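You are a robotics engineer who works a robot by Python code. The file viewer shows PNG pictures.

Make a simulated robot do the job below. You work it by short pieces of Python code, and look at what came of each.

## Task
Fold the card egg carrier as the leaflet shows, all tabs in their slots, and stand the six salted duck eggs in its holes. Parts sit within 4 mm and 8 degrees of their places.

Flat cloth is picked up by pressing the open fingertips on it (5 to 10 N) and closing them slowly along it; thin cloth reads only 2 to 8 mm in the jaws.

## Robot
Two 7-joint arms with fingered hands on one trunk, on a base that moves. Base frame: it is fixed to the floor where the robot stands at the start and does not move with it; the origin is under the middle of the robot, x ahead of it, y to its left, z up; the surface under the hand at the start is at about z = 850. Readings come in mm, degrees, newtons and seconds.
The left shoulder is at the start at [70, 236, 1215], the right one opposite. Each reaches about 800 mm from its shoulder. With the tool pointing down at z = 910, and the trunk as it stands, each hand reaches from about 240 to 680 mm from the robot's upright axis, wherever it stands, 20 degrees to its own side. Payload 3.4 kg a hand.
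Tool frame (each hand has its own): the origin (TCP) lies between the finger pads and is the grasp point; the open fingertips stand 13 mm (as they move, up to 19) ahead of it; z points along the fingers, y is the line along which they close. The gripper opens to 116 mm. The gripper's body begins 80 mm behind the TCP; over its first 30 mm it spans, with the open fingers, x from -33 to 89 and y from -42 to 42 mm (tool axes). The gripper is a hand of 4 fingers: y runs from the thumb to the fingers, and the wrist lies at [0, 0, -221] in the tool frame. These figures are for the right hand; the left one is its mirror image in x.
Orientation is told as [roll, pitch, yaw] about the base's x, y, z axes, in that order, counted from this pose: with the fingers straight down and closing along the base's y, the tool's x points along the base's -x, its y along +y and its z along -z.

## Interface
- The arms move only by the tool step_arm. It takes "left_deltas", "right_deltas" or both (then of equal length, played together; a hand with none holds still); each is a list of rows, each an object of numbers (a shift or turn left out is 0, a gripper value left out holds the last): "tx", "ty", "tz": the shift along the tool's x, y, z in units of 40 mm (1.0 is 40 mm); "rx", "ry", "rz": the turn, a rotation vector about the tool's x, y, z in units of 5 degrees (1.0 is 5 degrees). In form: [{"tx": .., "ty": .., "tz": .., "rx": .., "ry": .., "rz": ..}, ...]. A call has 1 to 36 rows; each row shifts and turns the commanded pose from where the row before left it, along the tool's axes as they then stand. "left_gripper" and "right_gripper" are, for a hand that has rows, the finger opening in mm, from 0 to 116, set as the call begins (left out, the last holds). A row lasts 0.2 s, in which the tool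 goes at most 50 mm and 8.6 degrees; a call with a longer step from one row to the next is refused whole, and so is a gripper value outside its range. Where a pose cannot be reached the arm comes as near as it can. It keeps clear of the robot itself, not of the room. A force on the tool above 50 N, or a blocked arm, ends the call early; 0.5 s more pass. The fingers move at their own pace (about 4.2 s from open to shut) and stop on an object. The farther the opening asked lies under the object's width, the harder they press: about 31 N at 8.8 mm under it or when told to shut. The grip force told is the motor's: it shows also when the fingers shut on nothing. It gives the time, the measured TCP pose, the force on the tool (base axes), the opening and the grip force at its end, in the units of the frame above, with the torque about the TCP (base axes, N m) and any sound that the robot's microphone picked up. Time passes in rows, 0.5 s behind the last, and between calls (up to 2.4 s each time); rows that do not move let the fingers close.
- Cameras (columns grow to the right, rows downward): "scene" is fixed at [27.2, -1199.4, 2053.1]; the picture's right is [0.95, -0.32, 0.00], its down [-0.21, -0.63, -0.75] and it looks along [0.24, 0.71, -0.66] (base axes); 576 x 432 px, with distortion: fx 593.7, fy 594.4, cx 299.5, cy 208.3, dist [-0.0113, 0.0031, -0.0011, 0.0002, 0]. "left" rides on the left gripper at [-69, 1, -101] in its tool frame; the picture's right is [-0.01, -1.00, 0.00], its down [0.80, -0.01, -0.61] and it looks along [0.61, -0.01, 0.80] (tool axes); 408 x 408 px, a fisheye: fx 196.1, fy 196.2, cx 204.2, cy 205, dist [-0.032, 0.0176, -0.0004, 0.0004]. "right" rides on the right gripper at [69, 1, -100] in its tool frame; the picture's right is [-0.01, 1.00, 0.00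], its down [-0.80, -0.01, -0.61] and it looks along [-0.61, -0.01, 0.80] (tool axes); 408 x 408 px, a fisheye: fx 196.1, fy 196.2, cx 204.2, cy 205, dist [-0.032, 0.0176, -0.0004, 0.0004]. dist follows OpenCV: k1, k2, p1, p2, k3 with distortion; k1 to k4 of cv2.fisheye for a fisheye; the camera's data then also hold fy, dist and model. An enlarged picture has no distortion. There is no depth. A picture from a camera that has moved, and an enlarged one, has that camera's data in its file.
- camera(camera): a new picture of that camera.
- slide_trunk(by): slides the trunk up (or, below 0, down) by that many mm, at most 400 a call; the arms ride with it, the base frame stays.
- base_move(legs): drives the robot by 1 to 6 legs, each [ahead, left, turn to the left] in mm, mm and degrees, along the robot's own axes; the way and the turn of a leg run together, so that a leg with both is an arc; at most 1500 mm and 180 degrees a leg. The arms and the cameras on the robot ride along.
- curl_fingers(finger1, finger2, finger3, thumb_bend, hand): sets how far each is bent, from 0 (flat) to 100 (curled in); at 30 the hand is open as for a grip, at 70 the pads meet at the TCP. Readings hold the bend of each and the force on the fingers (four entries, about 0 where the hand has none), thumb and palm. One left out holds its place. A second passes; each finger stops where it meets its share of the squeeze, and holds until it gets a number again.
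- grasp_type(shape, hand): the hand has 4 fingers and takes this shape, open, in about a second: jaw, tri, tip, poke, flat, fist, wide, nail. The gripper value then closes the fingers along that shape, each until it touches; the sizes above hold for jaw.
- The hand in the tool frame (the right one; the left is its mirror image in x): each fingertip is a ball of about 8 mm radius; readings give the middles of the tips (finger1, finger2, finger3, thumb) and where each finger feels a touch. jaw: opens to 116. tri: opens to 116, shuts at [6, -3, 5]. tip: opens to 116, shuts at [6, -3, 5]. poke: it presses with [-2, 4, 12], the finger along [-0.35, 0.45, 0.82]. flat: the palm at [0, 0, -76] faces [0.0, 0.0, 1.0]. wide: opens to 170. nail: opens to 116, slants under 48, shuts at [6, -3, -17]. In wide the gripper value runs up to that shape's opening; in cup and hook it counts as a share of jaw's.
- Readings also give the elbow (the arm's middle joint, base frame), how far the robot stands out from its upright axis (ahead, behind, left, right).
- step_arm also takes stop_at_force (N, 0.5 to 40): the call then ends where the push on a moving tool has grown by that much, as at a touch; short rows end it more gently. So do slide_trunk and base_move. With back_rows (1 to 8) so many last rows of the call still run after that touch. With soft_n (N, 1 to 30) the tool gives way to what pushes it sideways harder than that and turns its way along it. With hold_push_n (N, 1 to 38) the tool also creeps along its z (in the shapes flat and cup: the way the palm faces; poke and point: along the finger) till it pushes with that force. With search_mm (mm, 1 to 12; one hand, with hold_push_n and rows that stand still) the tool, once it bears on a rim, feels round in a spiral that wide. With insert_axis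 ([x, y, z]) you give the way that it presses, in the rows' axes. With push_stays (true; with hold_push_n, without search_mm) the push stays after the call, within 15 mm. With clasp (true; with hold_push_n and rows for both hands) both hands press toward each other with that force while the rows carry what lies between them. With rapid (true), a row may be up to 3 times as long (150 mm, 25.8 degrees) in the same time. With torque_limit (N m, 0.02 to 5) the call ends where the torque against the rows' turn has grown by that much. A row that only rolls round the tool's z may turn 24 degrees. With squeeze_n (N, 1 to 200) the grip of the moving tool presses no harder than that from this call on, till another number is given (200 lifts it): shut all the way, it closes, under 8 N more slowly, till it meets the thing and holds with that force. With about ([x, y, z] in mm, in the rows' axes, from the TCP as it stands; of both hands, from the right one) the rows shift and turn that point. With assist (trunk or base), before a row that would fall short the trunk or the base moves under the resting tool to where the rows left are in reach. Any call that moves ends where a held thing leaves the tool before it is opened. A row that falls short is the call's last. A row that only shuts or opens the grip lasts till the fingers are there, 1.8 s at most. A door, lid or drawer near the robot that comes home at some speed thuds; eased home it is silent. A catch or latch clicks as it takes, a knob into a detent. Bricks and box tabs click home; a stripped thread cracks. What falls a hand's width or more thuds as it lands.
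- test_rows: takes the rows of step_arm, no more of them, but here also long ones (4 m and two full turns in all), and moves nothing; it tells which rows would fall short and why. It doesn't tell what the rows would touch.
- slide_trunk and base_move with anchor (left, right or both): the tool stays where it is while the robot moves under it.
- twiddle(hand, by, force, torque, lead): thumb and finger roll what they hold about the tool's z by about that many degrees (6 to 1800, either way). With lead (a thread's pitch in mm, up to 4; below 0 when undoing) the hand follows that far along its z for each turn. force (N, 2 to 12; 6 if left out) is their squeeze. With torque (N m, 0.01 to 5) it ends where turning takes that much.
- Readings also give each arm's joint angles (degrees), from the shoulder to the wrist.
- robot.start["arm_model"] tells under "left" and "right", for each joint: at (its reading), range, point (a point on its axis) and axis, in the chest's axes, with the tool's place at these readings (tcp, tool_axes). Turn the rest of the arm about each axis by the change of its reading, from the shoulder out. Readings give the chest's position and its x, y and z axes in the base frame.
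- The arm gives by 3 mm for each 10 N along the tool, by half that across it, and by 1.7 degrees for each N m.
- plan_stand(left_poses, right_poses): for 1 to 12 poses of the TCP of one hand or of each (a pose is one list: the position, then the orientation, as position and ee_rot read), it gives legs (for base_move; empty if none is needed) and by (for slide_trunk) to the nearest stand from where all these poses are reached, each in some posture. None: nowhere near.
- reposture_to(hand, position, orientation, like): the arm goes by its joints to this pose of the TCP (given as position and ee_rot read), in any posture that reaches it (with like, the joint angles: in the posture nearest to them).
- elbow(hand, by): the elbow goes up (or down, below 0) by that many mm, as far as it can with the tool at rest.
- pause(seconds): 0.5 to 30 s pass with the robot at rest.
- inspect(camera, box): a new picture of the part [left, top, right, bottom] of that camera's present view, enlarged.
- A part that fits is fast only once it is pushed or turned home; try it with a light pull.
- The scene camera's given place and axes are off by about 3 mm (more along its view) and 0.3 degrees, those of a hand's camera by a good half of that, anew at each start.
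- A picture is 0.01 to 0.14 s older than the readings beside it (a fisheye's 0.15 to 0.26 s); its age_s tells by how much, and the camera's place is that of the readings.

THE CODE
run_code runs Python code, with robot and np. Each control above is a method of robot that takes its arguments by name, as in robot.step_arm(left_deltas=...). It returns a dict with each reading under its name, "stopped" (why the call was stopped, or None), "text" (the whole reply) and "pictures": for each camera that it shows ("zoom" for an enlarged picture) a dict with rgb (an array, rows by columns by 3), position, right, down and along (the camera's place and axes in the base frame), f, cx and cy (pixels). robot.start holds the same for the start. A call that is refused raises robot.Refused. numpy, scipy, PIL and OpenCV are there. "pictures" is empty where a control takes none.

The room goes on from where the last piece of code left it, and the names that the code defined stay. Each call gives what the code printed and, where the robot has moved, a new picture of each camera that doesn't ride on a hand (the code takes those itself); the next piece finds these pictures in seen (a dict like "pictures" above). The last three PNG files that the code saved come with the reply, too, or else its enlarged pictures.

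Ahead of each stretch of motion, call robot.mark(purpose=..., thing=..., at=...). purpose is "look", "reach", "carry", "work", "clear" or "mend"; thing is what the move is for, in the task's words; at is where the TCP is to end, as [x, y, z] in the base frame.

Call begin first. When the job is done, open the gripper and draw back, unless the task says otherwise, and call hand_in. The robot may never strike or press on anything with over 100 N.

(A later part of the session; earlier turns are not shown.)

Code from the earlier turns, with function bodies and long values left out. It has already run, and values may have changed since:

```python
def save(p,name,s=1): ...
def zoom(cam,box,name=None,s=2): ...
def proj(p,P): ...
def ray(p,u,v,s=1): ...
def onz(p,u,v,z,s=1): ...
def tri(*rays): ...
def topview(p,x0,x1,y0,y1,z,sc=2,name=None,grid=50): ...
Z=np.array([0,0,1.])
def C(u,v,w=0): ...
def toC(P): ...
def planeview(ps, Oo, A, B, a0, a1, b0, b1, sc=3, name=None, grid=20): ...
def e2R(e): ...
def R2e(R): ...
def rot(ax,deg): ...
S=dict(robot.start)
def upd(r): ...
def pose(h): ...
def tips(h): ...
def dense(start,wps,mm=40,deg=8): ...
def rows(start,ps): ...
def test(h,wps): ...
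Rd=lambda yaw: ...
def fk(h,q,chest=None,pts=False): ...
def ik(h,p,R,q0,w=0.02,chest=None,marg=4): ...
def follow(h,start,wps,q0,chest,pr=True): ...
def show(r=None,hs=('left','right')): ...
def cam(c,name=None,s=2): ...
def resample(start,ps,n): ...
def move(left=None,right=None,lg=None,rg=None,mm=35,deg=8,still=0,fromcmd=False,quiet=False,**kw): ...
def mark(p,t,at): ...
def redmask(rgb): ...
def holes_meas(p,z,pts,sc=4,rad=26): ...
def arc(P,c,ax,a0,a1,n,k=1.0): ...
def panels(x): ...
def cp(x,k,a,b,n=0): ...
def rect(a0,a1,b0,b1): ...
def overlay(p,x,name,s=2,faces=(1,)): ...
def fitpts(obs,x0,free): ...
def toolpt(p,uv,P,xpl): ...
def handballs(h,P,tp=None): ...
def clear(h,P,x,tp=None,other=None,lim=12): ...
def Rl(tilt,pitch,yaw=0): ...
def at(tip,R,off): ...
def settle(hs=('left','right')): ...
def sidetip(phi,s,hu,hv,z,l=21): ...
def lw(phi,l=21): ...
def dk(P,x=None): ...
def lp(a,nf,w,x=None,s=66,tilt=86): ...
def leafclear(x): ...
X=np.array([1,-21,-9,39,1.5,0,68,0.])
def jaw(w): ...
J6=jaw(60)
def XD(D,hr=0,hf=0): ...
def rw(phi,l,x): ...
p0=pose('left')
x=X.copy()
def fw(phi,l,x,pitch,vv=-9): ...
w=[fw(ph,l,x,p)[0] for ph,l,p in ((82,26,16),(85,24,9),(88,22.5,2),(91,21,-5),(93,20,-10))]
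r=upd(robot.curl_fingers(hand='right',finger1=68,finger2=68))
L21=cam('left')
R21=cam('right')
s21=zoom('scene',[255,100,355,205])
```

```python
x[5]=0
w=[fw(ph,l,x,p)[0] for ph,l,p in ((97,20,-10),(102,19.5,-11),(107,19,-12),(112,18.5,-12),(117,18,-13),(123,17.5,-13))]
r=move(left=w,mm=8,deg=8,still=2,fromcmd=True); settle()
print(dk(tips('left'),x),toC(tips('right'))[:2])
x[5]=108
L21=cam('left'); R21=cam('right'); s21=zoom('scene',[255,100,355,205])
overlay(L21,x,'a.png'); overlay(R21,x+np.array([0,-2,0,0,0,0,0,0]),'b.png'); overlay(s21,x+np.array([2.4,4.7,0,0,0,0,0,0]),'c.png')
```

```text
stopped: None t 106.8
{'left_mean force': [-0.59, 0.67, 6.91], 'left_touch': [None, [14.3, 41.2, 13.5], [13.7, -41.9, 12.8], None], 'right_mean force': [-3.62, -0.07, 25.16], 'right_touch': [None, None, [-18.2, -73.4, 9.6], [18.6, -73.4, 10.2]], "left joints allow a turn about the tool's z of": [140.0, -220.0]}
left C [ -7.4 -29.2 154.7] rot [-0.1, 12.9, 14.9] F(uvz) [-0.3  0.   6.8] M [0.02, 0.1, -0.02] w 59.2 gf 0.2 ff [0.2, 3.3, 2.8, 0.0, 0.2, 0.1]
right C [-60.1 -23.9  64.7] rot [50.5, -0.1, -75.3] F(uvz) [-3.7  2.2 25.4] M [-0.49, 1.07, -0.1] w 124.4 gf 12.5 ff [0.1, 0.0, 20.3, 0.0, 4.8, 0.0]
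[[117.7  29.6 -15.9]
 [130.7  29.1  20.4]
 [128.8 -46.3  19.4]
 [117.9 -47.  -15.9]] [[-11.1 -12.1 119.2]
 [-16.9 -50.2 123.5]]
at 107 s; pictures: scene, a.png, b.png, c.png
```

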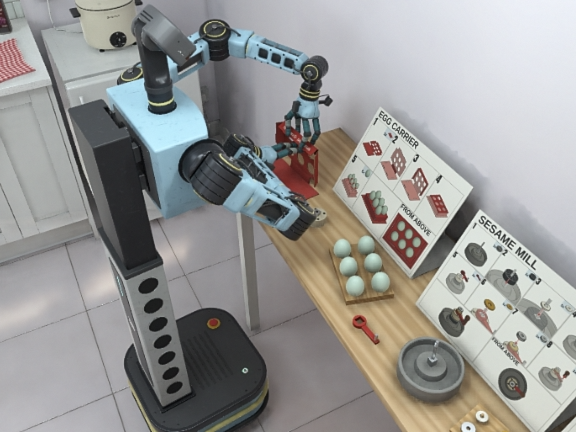

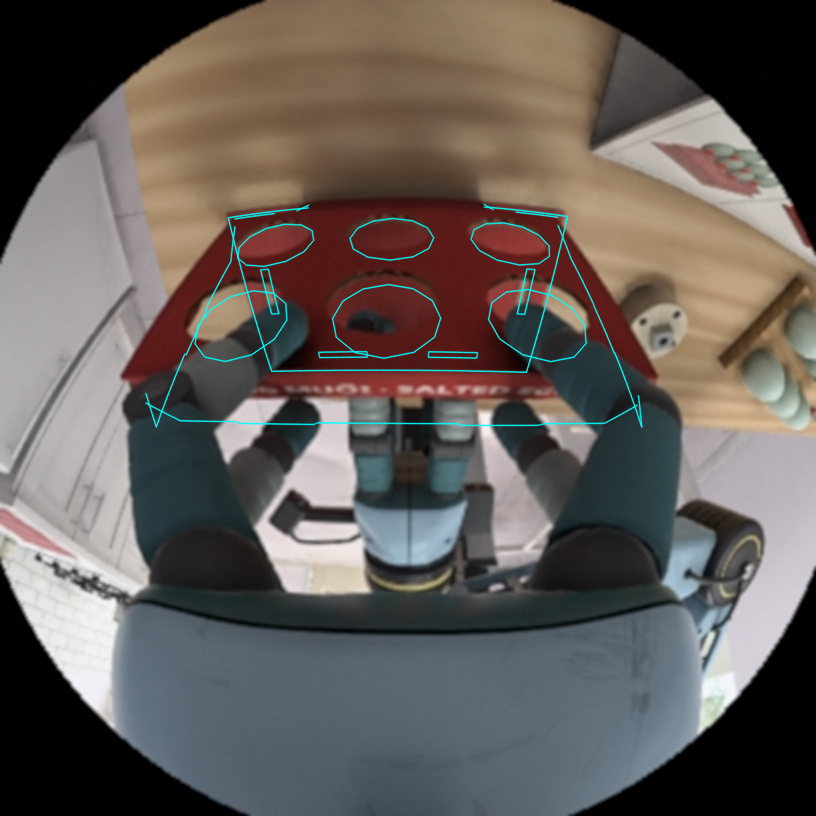

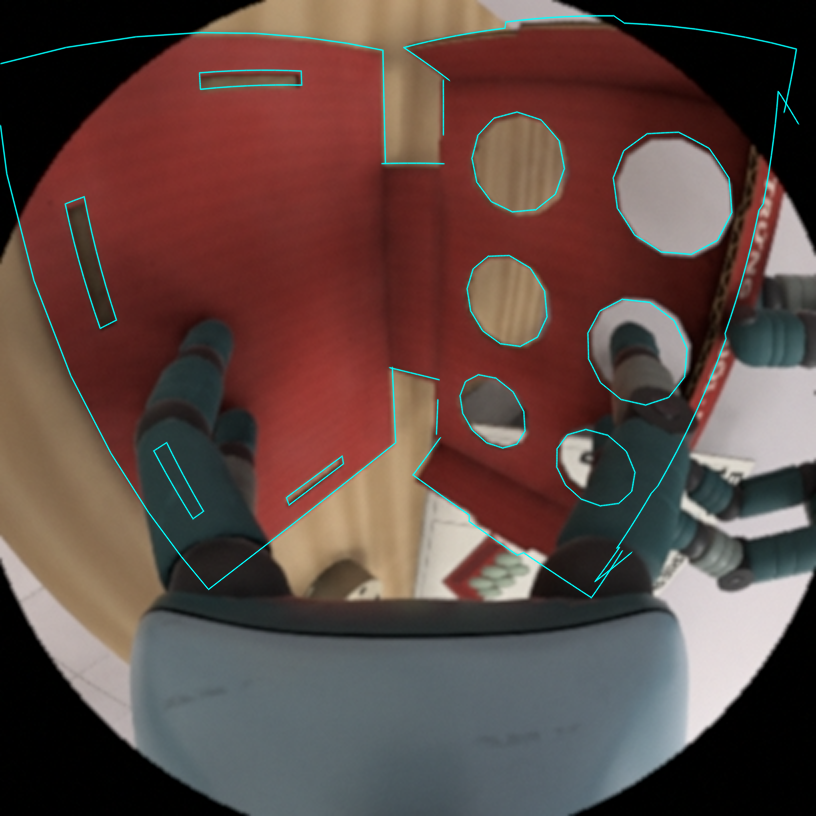

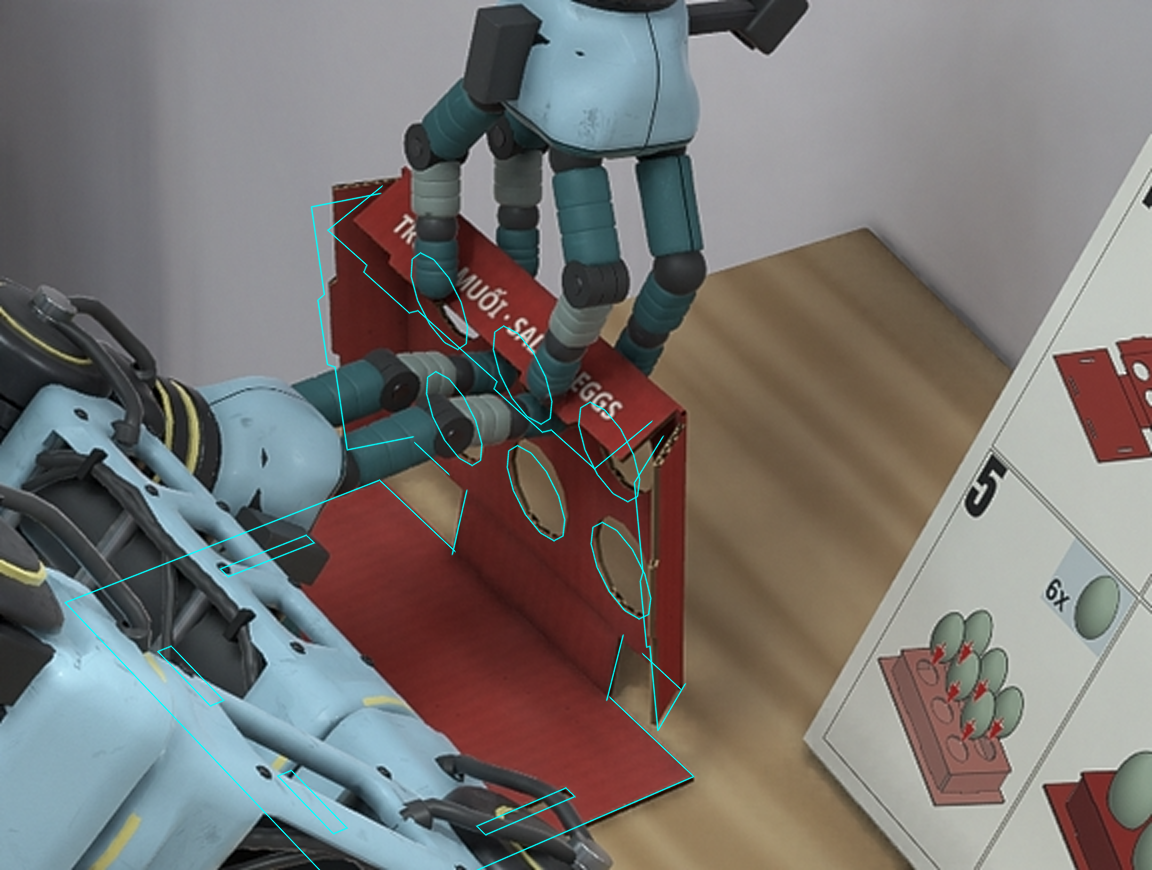

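```python
r=upd(robot.curl_fingers(hand='right',finger1=70,finger2=70)); settle(); print(toC(tips('right')),S['right_bend'])
x=X.copy(); x[3]=83;x[4]=12;x[7]=57
def dw(s,vv,n,pitch,x): return at(cp(x,'deck',s,vv,n),Rl(0,pitch,-9),[19,0,5])
w=[fw(95,20,x,-13)[0],fw(68,22,x,-15,-6)[0],fw(62,14,x,-20,25)[0],fw(60,5,x,-24,56)[0],fw(35,0,x,-26,40)[0],dw(122,29,-9.4,-27,x)]
mark('reach','card egg carrier (deck, by its holes)',dw(93,29,1,-27,x)[0])
r=move(left=w,mm=10,lg=42,still=1); settle()
x[5]=55; print(dk(tips('left'),x),toC(tips('right')))
L21=cam('left'); R21=cam('right'); s21=zoom('scene',[255,100,355,205])
overlay(L21,x,'a.png'); overlay(R21,x+np.array([0,-2,0,0,0,0,0,0]),'b.png'); overlay(s21,x+np.array([2.4,4.7,0,0,0,0,0,0]),'c.png')
```

```text
[[ -35.7   -9.2   74.2]
 [ -42.1  -46.3   76.3]
 [-102.2  -36.1    9.4]
 [ -96.3    1.4    9.3]] [58.0, 57.0, 30.0, 31.0]
stopped: stopped in row 6 (left hand): the held thing left the tool; the commanded pose is now the measured one t 110.0
{'left_touch': [None, [14.0, 35.3, 13.7], None, None], 'right_touch': [None, None, [-18.3, -78.0, 9.0], None], "left joints allow a turn about the tool's z of": [130.0, -230.0], 'stopped in row 6 (left hand)': 'the held thing left the tool; the commanded pose is now the measured one'}
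left C [ 11.2  -5.5 169.4] rot [-0.2, 18.6, 15.0] F(uvz) [0.6 0.6 2.1] M [0.06, 0.03, 0.01] w 43.8 gf 0.0 ff [0.0, 2.8, 0.1, 0.1, 0.0, 0.1]
right C [-55.8 -24.   64.9] rot [49.8, -0.2, -75.2] F(uvz) [2.1 0.4 6.2] M [-0.11, 0.07, 0.04] w 68.4 gf 2.5 ff [0.0, 0.1, 5.9, 0.0, 0.0, 0.1]
[[127.7  47.8 -27.9]
 [143.2  49.5   6.7]
 [143.8 -15.3   7.2]
 [128.9 -10.8 -28.5]] [[ -40.7   -6.4   70.4]
 [ -46.4  -44.1   72.9]
 [-102.6  -35.5    8.4]
 [ -97.3    2.1    9.9]]
at 110 s; pictures: scene, a.png, b.png, c.png
```

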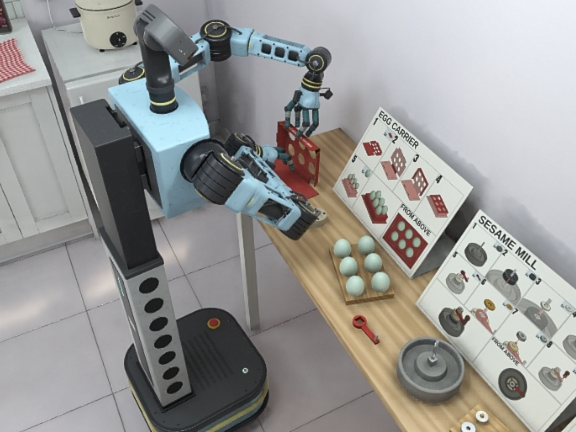

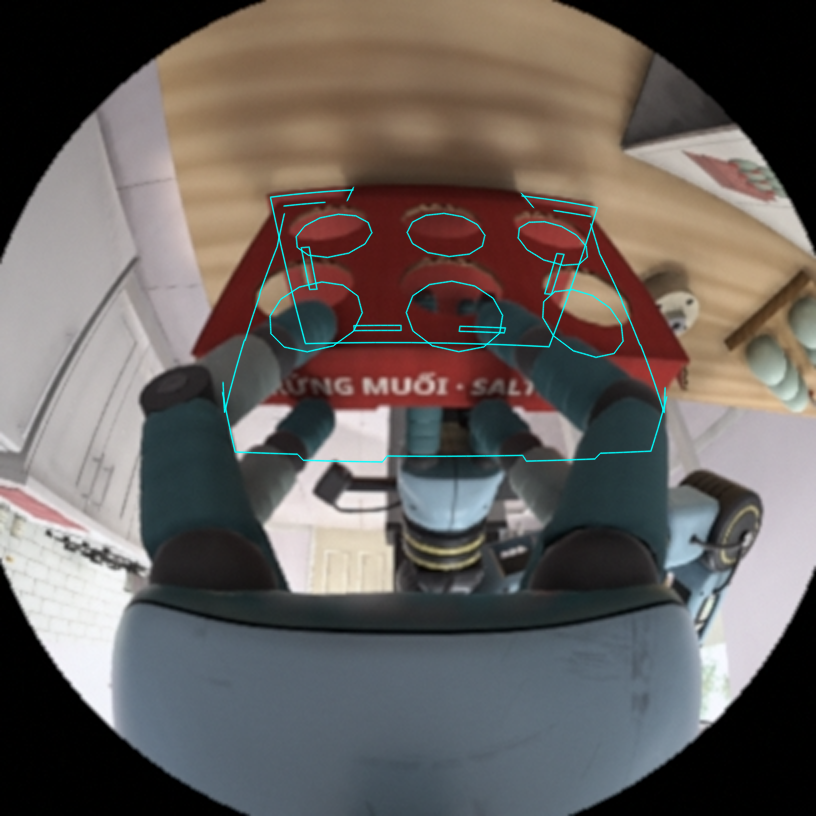

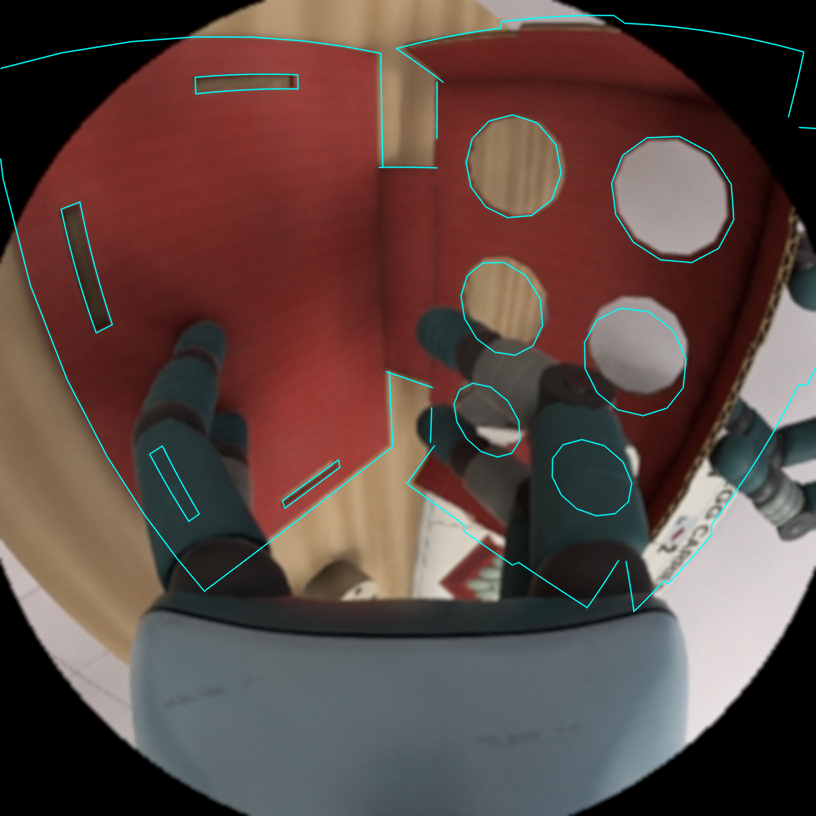

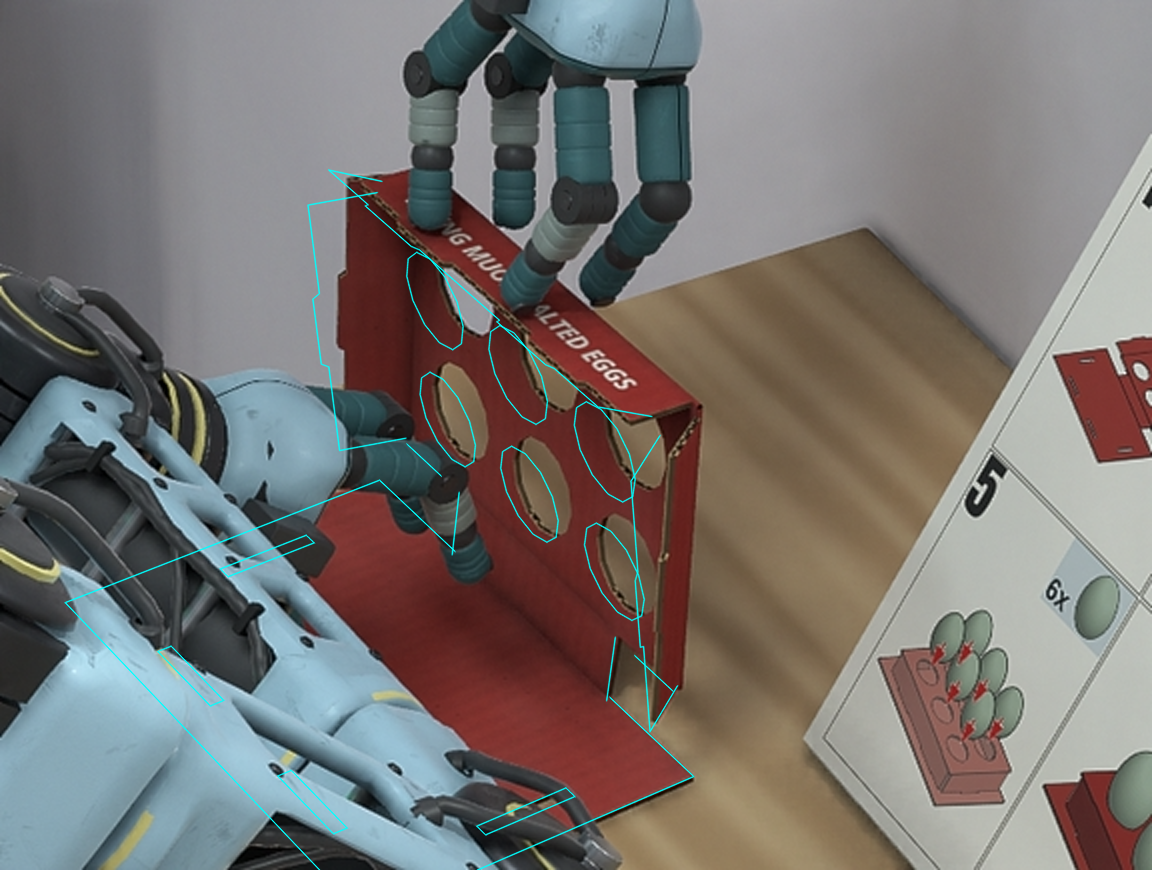

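```python
def press_right(n=26):
    pr,Rr=pose('right'); return move(right=[],still=6,hold_push_n=n,push_stays=True,insert_axis=[float(a) for a in Rr.T@(-Z)])
mark('mend','card egg carrier (hold its base down)',pose('right')[0])
press_right(); settle()
x=X.copy(); x[3]=81;x[4]=10;x[7]=57
w=[fw(60,24,x,-19,10)[0],fw(60,17,x,-22,-22)[0],fw(59,10,x,-24,15)[0],fw(58,2,x,-26,54)[0],fw(35,0,x,-27,40)[0],dw(122,29,-9.4,-28,x)]
mark('reach','card egg carrier (deck, by its holes)',dw(93,29,1,-27,x)[0])
r=move(left=w,mm=12,still=1); settle()
x[5]=55; print(dk(tips('left'),x),toC(tips('right')))
L21=cam('left'); R21=cam('right'); s21=zoom('scene',[255,100,355,205])
overlay(L21,x,'a.png'); overlay(R21,x+np.array([0,-2,0,0,0,0,0,0]),'b.png'); overlay(s21,x+np.array([2.4,4.7,0,0,0,0,0,0]),'c.png')
```

```text
stopped: None t 112.2
{'left_mean force': [-0.14, 0.44, 2.66], 'left_touch': [None, [13.9, 31.3, 13.1], None, None], 'right_mean force': [0.25, -1.52, 20.77], 'right_still pressing with': 26, 'right_touch': [None, None, [-16.1, -72.9, 10.1], [20.8, -71.7, 10.5]], "right joints allow a turn about the tool's z of": [120.0, -280.0]}
left C [  8.1  -4.5 168. ] rot [-0.3, 18.4, 15.0] F(uvz) [0.2 0.2 3.3] M [0.11, 0.08, 0.01] w 41.8 gf 0.1 ff [0.0, 3.3, 0.2, 0.0, 0.0, 0.0]
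right C [-62.1 -24.3  62.2] rot [48.9, -0.5, -75.1] F(uvz) [-1.1 -1.4 25.4] M [-0.56, 0.97, -0.01] w 57.8 gf 12.7 ff [0.0, 0.1, 21.0, 0.0, 4.4, 0.0]
stopped: None t 116.2
{'right_still pressing with': 26, 'right_touch': [None, None, [-16.8, -73.0, 9.7], [20.2, -71.7, 9.6]], "left joints allow a turn about the tool's z of": [110.0, -230.0]}
left C [ 38.    1.2 144.4] rot [0.0, 27.8, 15.1] F(uvz) [ 0.3 -0.6  0.2] M [0.01, 0.03, -0.01] w 42.0 gf 0.1 ff [0.0, 0.3, 0.2, 0.0, 0.0, 0.0]
right C [-61.9 -24.4  62.2] rot [48.9, -0.4, -75.1] F(uvz) [-2.6 -0.5 25.8] M [-0.59, 1.0, 0.02] w 57.9 gf 12.3 ff [0.1, 0.1, 20.8, 0.1, 4.1, 0.0]
[[102.2  57.2 -42.9]
 [121.8  56.4 -10.3]
 [120.7  -1.4  -9.7]
 [103.3  -1.4 -43.6]] [[ -51.5   -5.1   64.8]
 [ -57.2  -42.7   64.5]
 [-103.8  -35.3   10.1]
 [ -98.3    2.6    8.9]]
at 116 s; pictures: scene, a.png, b.png, c.png
```

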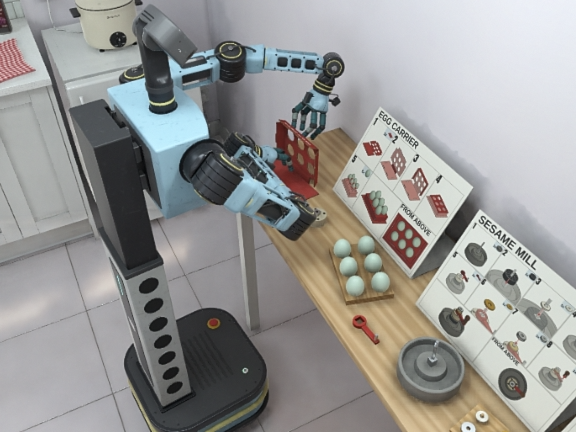

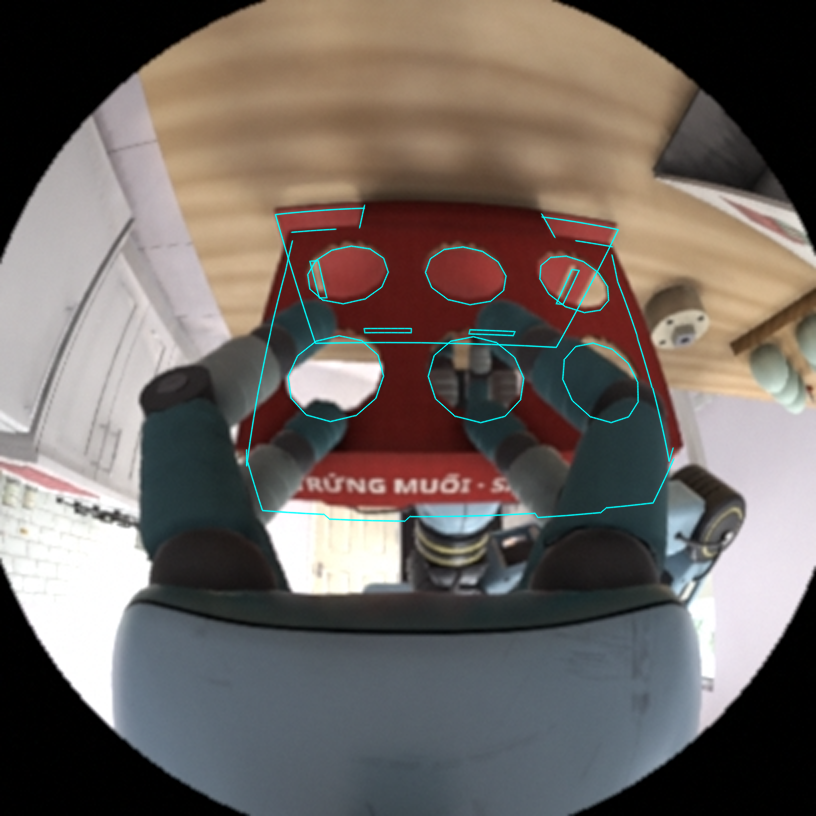

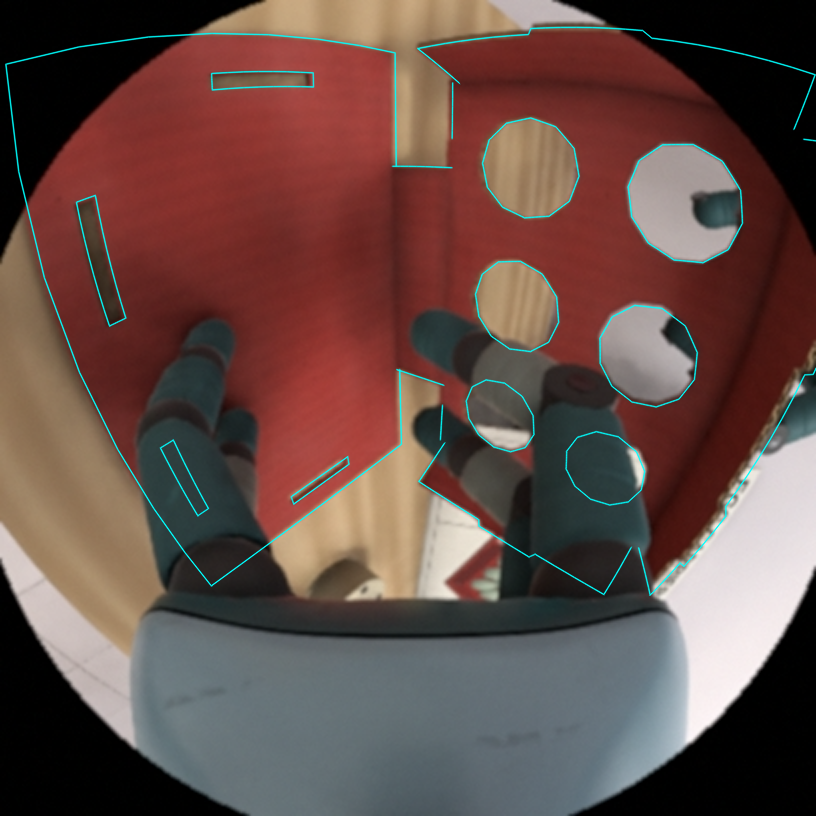

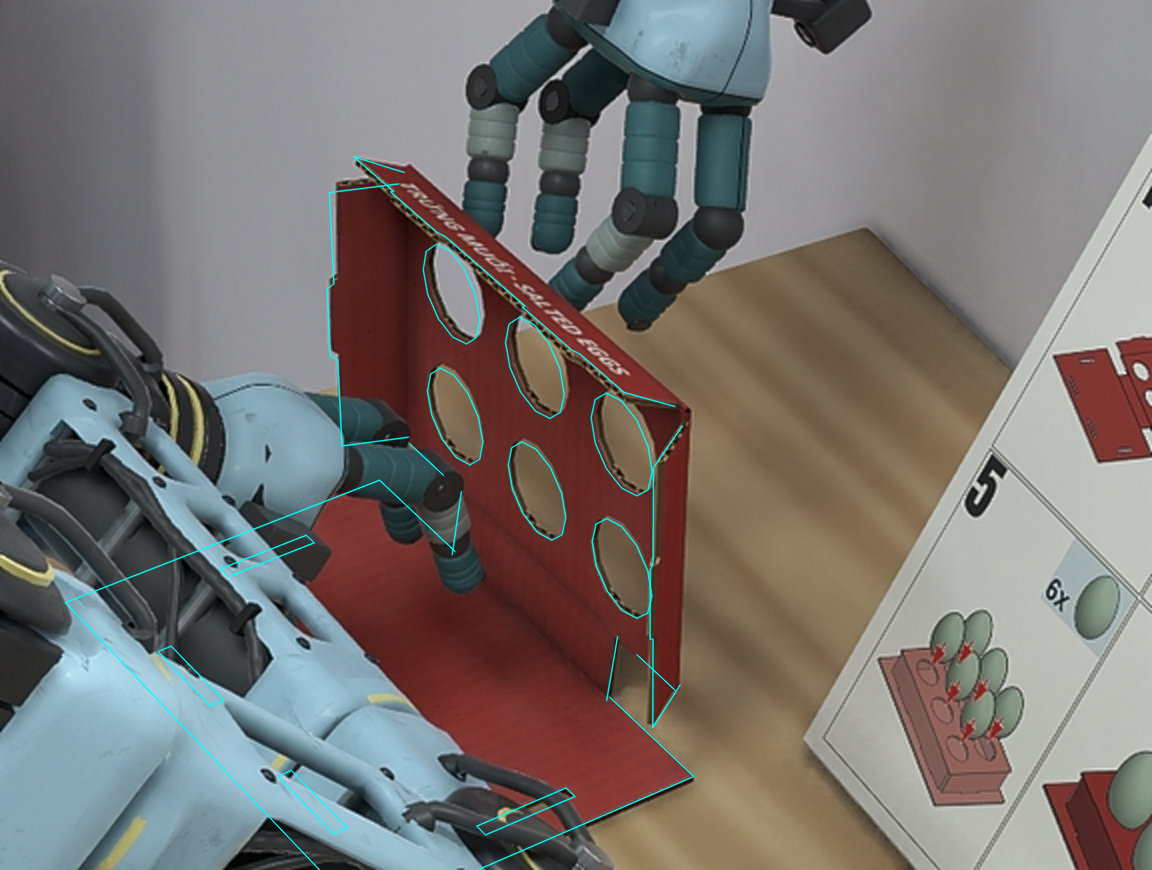

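```python
x[3]=86.5;x[4]=11.5;x[5]=53
r=move(left=[dw(110,29,-9,-28,x),dw(103,29,-5,-28,x),dw(96,29,-1,-28,x)],mm=7,still=1); settle()
print(dk(tips('left'),x))
L21=zoom('left',[130,150,280,260]); R21=zoom('right',[270,50,390,220])
overlay(L21,x,'a.png'); overlay(R21,x+np.array([0,-2,0,0,0,0,0,0]),'b.png'); zoom('scene',[275,115,325,165],'c.png');
```

```text
stopped: None t 118.2
{'left_touch': [None, [25.8, 38.3, -9.7], None, None], 'right_still pressing with': 26, 'right_touch': [None, None, [-17.4, -73.2, 9.9], [20.2, -71.8, 10.1]], "left joints allow a turn about the tool's z of": [120.0, -230.0]}
left C [ 15.4   7.4 119.7] rot [0.0, 27.8, 15.1] F(uvz) [0.3 0.9 0.1] M [-0.01, 0.02, -0.01] w 42.0 gf 0.0 ff [0.0, 0.5, 0.0, 0.0, 0.0, 0.0]
right C [-61.9 -24.4  62.2] rot [48.9, -0.4, -75.1] F(uvz) [-1.7 -1.  25. ] M [-0.6, 0.98, 0.02] w 57.9 gf 12.4 ff [0.1, 0.0, 20.8, 0.1, 4.3, 0.0]
[[ 74.6  58.7 -29.8]
 [ 97.2  58.4   1.6]
 [ 97.    0.1   0.8]
 [ 75.6   0.1 -30.8]]
at 118 s; pictures: scene, a.png, b.png, c.png
```

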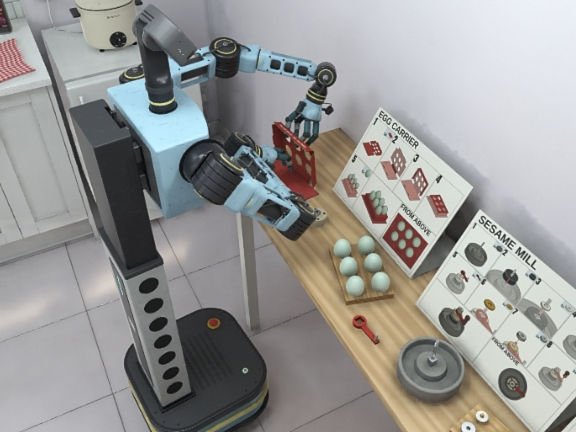

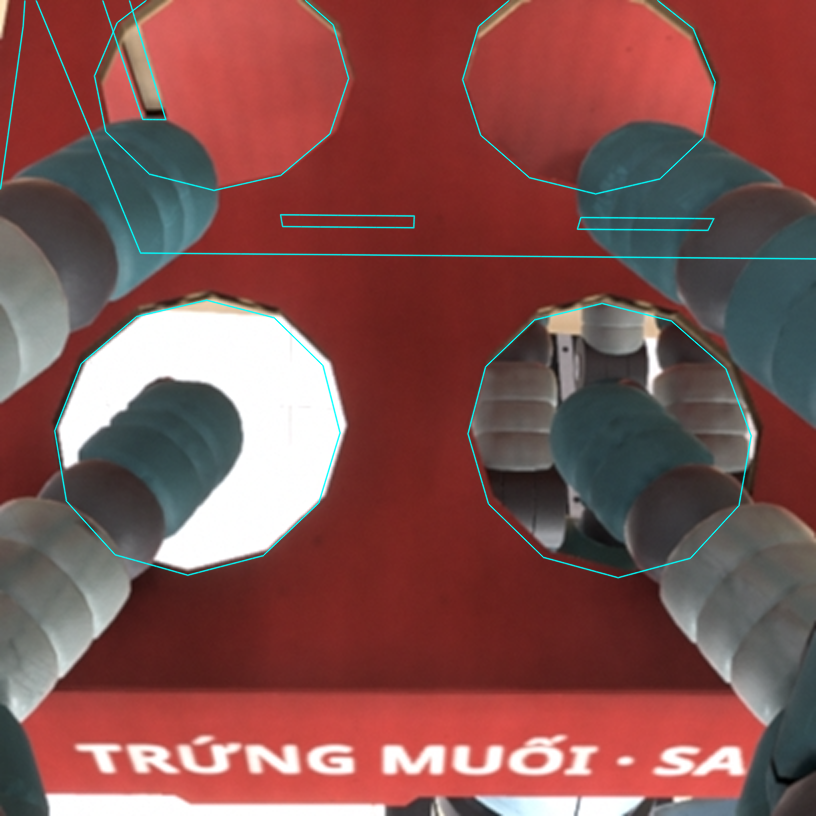

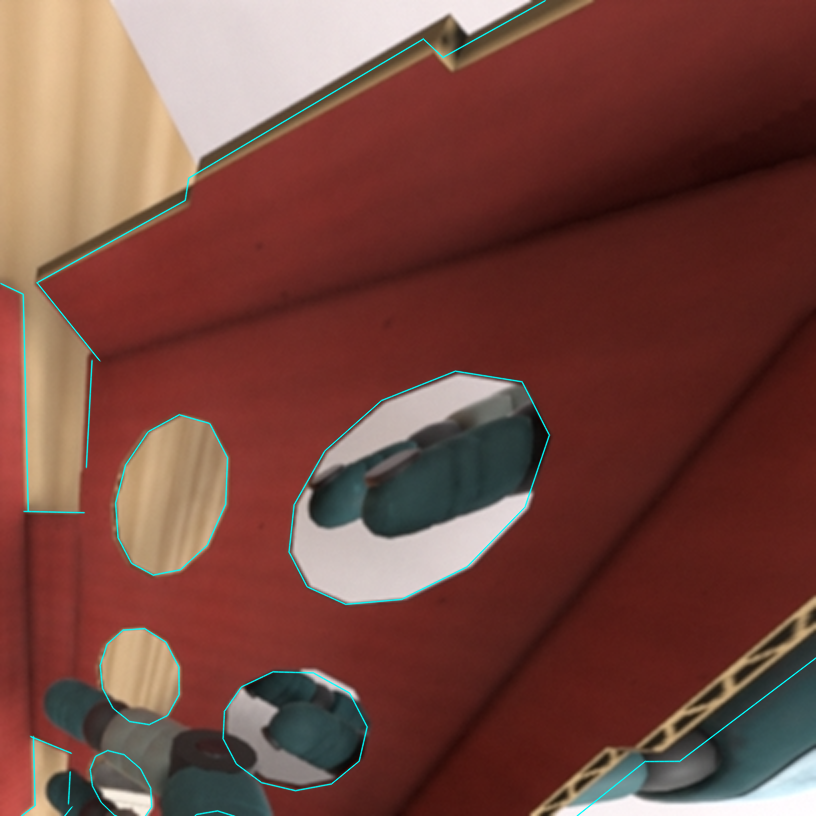

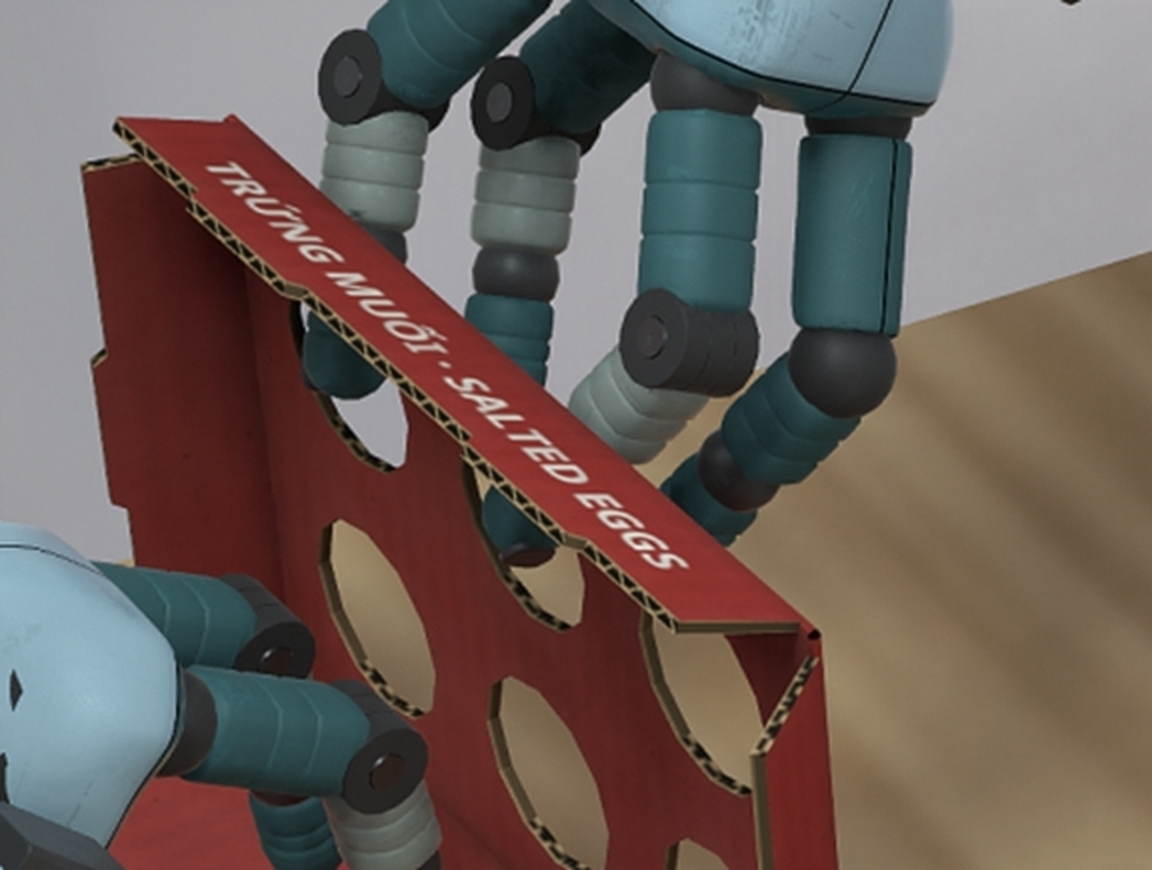

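```python
pL,RL=pose('left')
r=move(left=[(pL+1.5*Z,RL)],lg=0,squeeze_n=24,still=5); settle()
print(dk(tips('left'),x))
L21=zoom('left',[130,150,280,260]); R21=zoom('right',[270,50,390,220])
overlay(L21,x,'a.png'); overlay(R21,x+np.array([0,-2,0,0,0,0,0,0]),'b.png');
```

```text
stopped: None t 120.2
{'left_mean force': [0.53, 0.15, -0.13], 'left_touch': [None, [20.4, 8.1, 2.9], [19.7, -11.6, 3.9], None], 'right_mean force': [-1.35, -1.42, 24.89], 'right_still pressing with': 26, 'right_touch': [None, None, [-16.7, -73.3, 9.6], [20.1, -72.1, 10.0]], "left joints allow a turn about the tool's z of": [120.0, -230.0]}
left C [ 15.6   8.  120.2] rot [0.0, 27.9, 14.5] F(uvz) [1.3 0.5 0.1] M [0.02, 0.01, -0.03] w 2.4 gf 3.3 ff [0.0, 1.3, 1.2, 0.0, 0.0, 0.1]
right C [-61.9 -24.4  62.2] rot [48.9, -0.4, -75.1] F(uvz) [-1.  -1.8 24.3] M [-0.6, 1.0, 0.03] w 57.9 gf 13.0 ff [0.0, 0.1, 20.7, 0.1, 4.2, 0.0]
[[ 77.   37.4 -31.5]
 [ 98.9  46.5  -1.4]
 [ 99.3  12.3   0.2]
 [ 76.6  24.3 -31.2]]
at 120 s; pictures: scene, a.png, b.png
```

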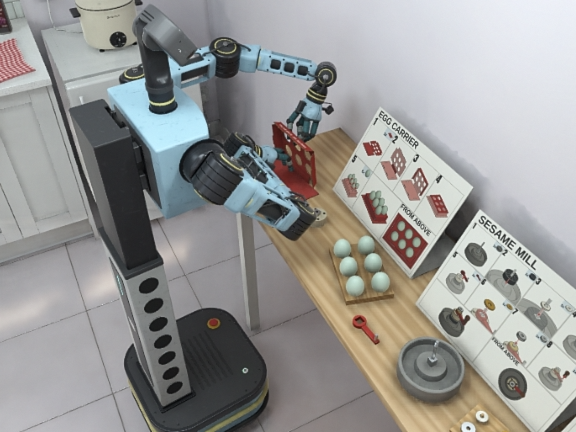

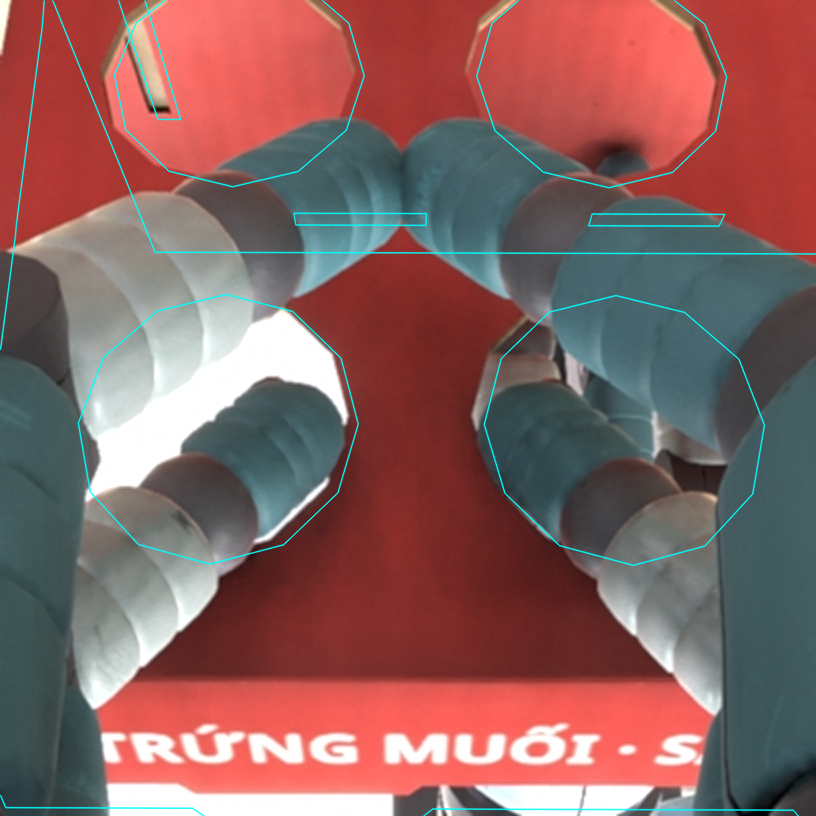

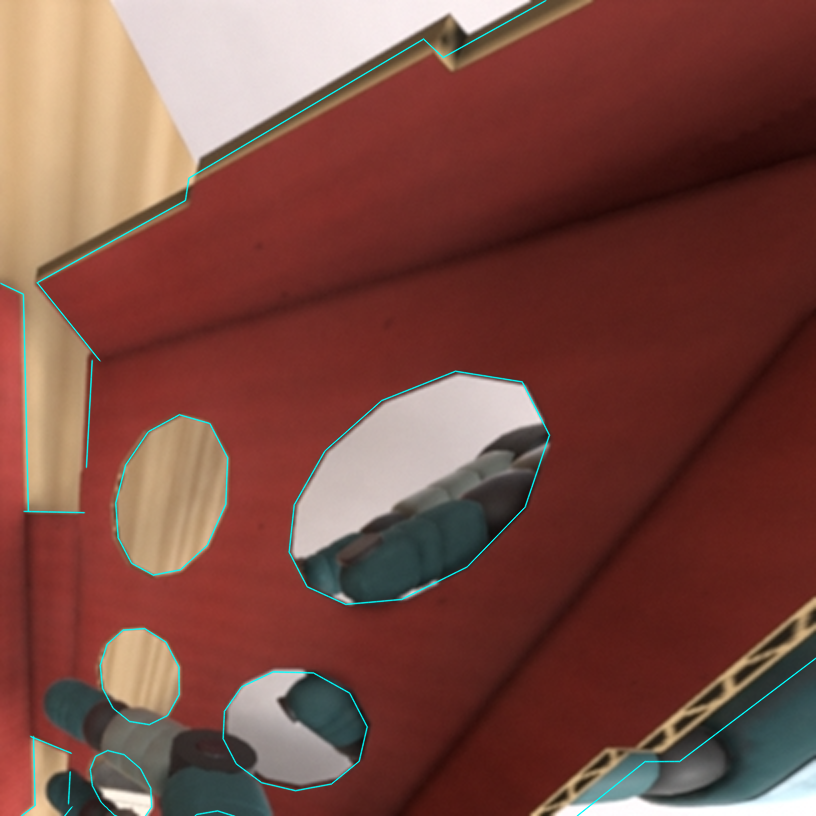

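```python
r=upd(robot.curl_fingers(hand='left',finger2=80,finger3=80)); settle(); show(r)
print(dk(tips('left'),x),S['left_bend'])
L21=zoom('left',[130,150,280,260]); overlay(L21,x,'a.png')
```

```text
stopped: None t 121.7
{'left_mean force': [0.51, 0.52, -0.14], 'left_touch': [None, [18.8, 7.3, 3.9], [19.0, -11.7, 3.6], None], 'right_mean force': [-1.22, -1.88, 25.0], 'right_still pressing with': 26, 'right_touch': [None, None, [-16.7, -73.4, 10.5], [21.0, -71.4, 9.0]]}
left C [ 14.    8.7 122.5] rot [-0.02, 27.9, 14.58] F(uvz) [0.8 0.4 0. ] M [0.0, -0.04, 0.02] w 0.0 gf 6.6 ff [0.1, 7.1, 6.6, 0.1, 0.0, 0.0]
right C [-62.5 -22.2  61.6] rot [48.9, -0.49, -75.05] F(uvz) [-2.4 -1.8 24.7] M [-0.62, 0.98, 0.03] w 57.9 gf 12.5 ff [0.1, 0.1, 20.5, 0.1, 4.5, 0.1]
[[ 76.1  36.  -31.8]
 [ 98.1  44.4  -1. ]
 [ 98.4  14.8  -0.7]
 [ 76.2  22.4 -31.7]] [71.0, 67.0, 64.0, 69.0]
at 122 s; pictures: scene, a.png
```

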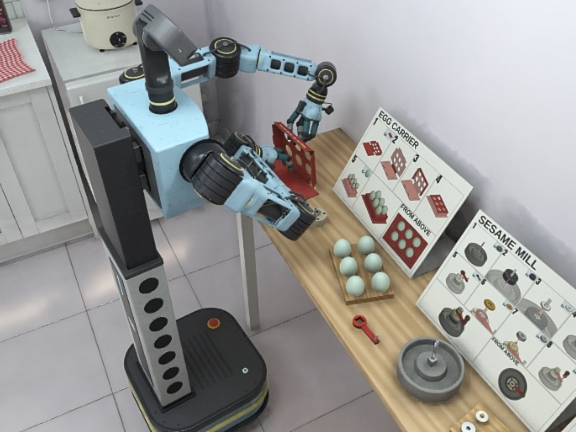

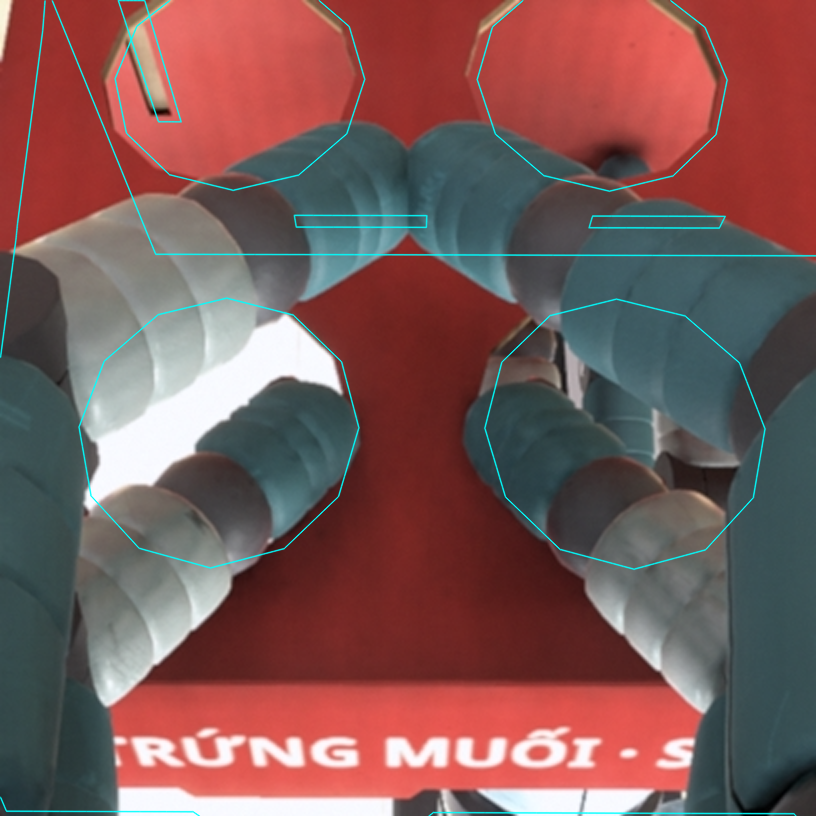

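```python
def XC(h1,h2):
    x=X.copy(); x[3]=h1;x[4]=h2;x[5]=53;x[6]=68;x[7]=57; return x
def pw(h1,h2,pitch,s=98,vv=29.6): return at(cp(XC(h1,h2),'deck',s,vv,-0.8),Rl(0,pitch,X[2]),[19,-2,3.5])
print(toC(pw(86.5,11.5,-28)[0]),toC(pose('left')[0]))
w=[pw(91,17,-27),pw(75,35,-26)+(2,),pw(60,51,-25)+(2.5,),pw(45,67,-25)+(3,)]
mark('work','card egg carrier (fold the deck)',pw(16,96,-25)[0])
r=move(left=w,mm=6,still=2); settle()
x=XC(48,63); print(dk(tips('left'),x))
L21=zoom('left',[130,150,280,260]); R21=cam('right'); s21=zoom('scene',[255,100,355,205])
overlay(L21,x,'a.png'); overlay(R21,x+np.array([0,-2,0,0,0,0,0,0]),'b.png'); overlay(s21,x+np.array([2.4,4.7,0,0,0,0,0,0]),'c.png')
```

```text
[ 13.3   9.1 120.9] [ 14.    8.7 122.5]
stopped: None t 124.8
{'left_mean force': [-0.68, -0.9, 7.54], 'left_touch': [None, [14.2, 8.1, 0.3], [14.4, -13.0, 1.0], None], 'right_mean force': [-1.35, -0.93, 26.08], 'right_still pressing with': 26, 'right_touch': [None, None, [-16.8, -71.4, 10.6], [19.4, -71.5, 9.8]], "left joints allow a turn about the tool's z of": [120.0, -230.0]}
left C [  9.5  10.1 107.7] rot [-0.1, 25.5, 15.1] F(uvz) [-1.9  0.1  6.5] M [-0.05, 0.26, -0.09] w 0.0 gf 8.8 ff [0.0, 10.0, 7.9, 0.0, 0.1, 0.1]
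right C [-62.4 -24.4  61.9] rot [48.9, -0.3, -75.2] F(uvz) [-1.8  0.3 26.7] M [-0.55, 1.0, -0.04] w 57.7 gf 13.5 ff [0.0, 0.1, 21.5, 0.0, 4.7, 0.0]
[[ 71.7  37.1 -23.2]
 [100.   42.4   3. ]
 [ 99.3  17.4   2.4]
 [ 71.8  23.5 -23.3]]
at 125 s; pictures: scene, a.png, b.png, c.png
```

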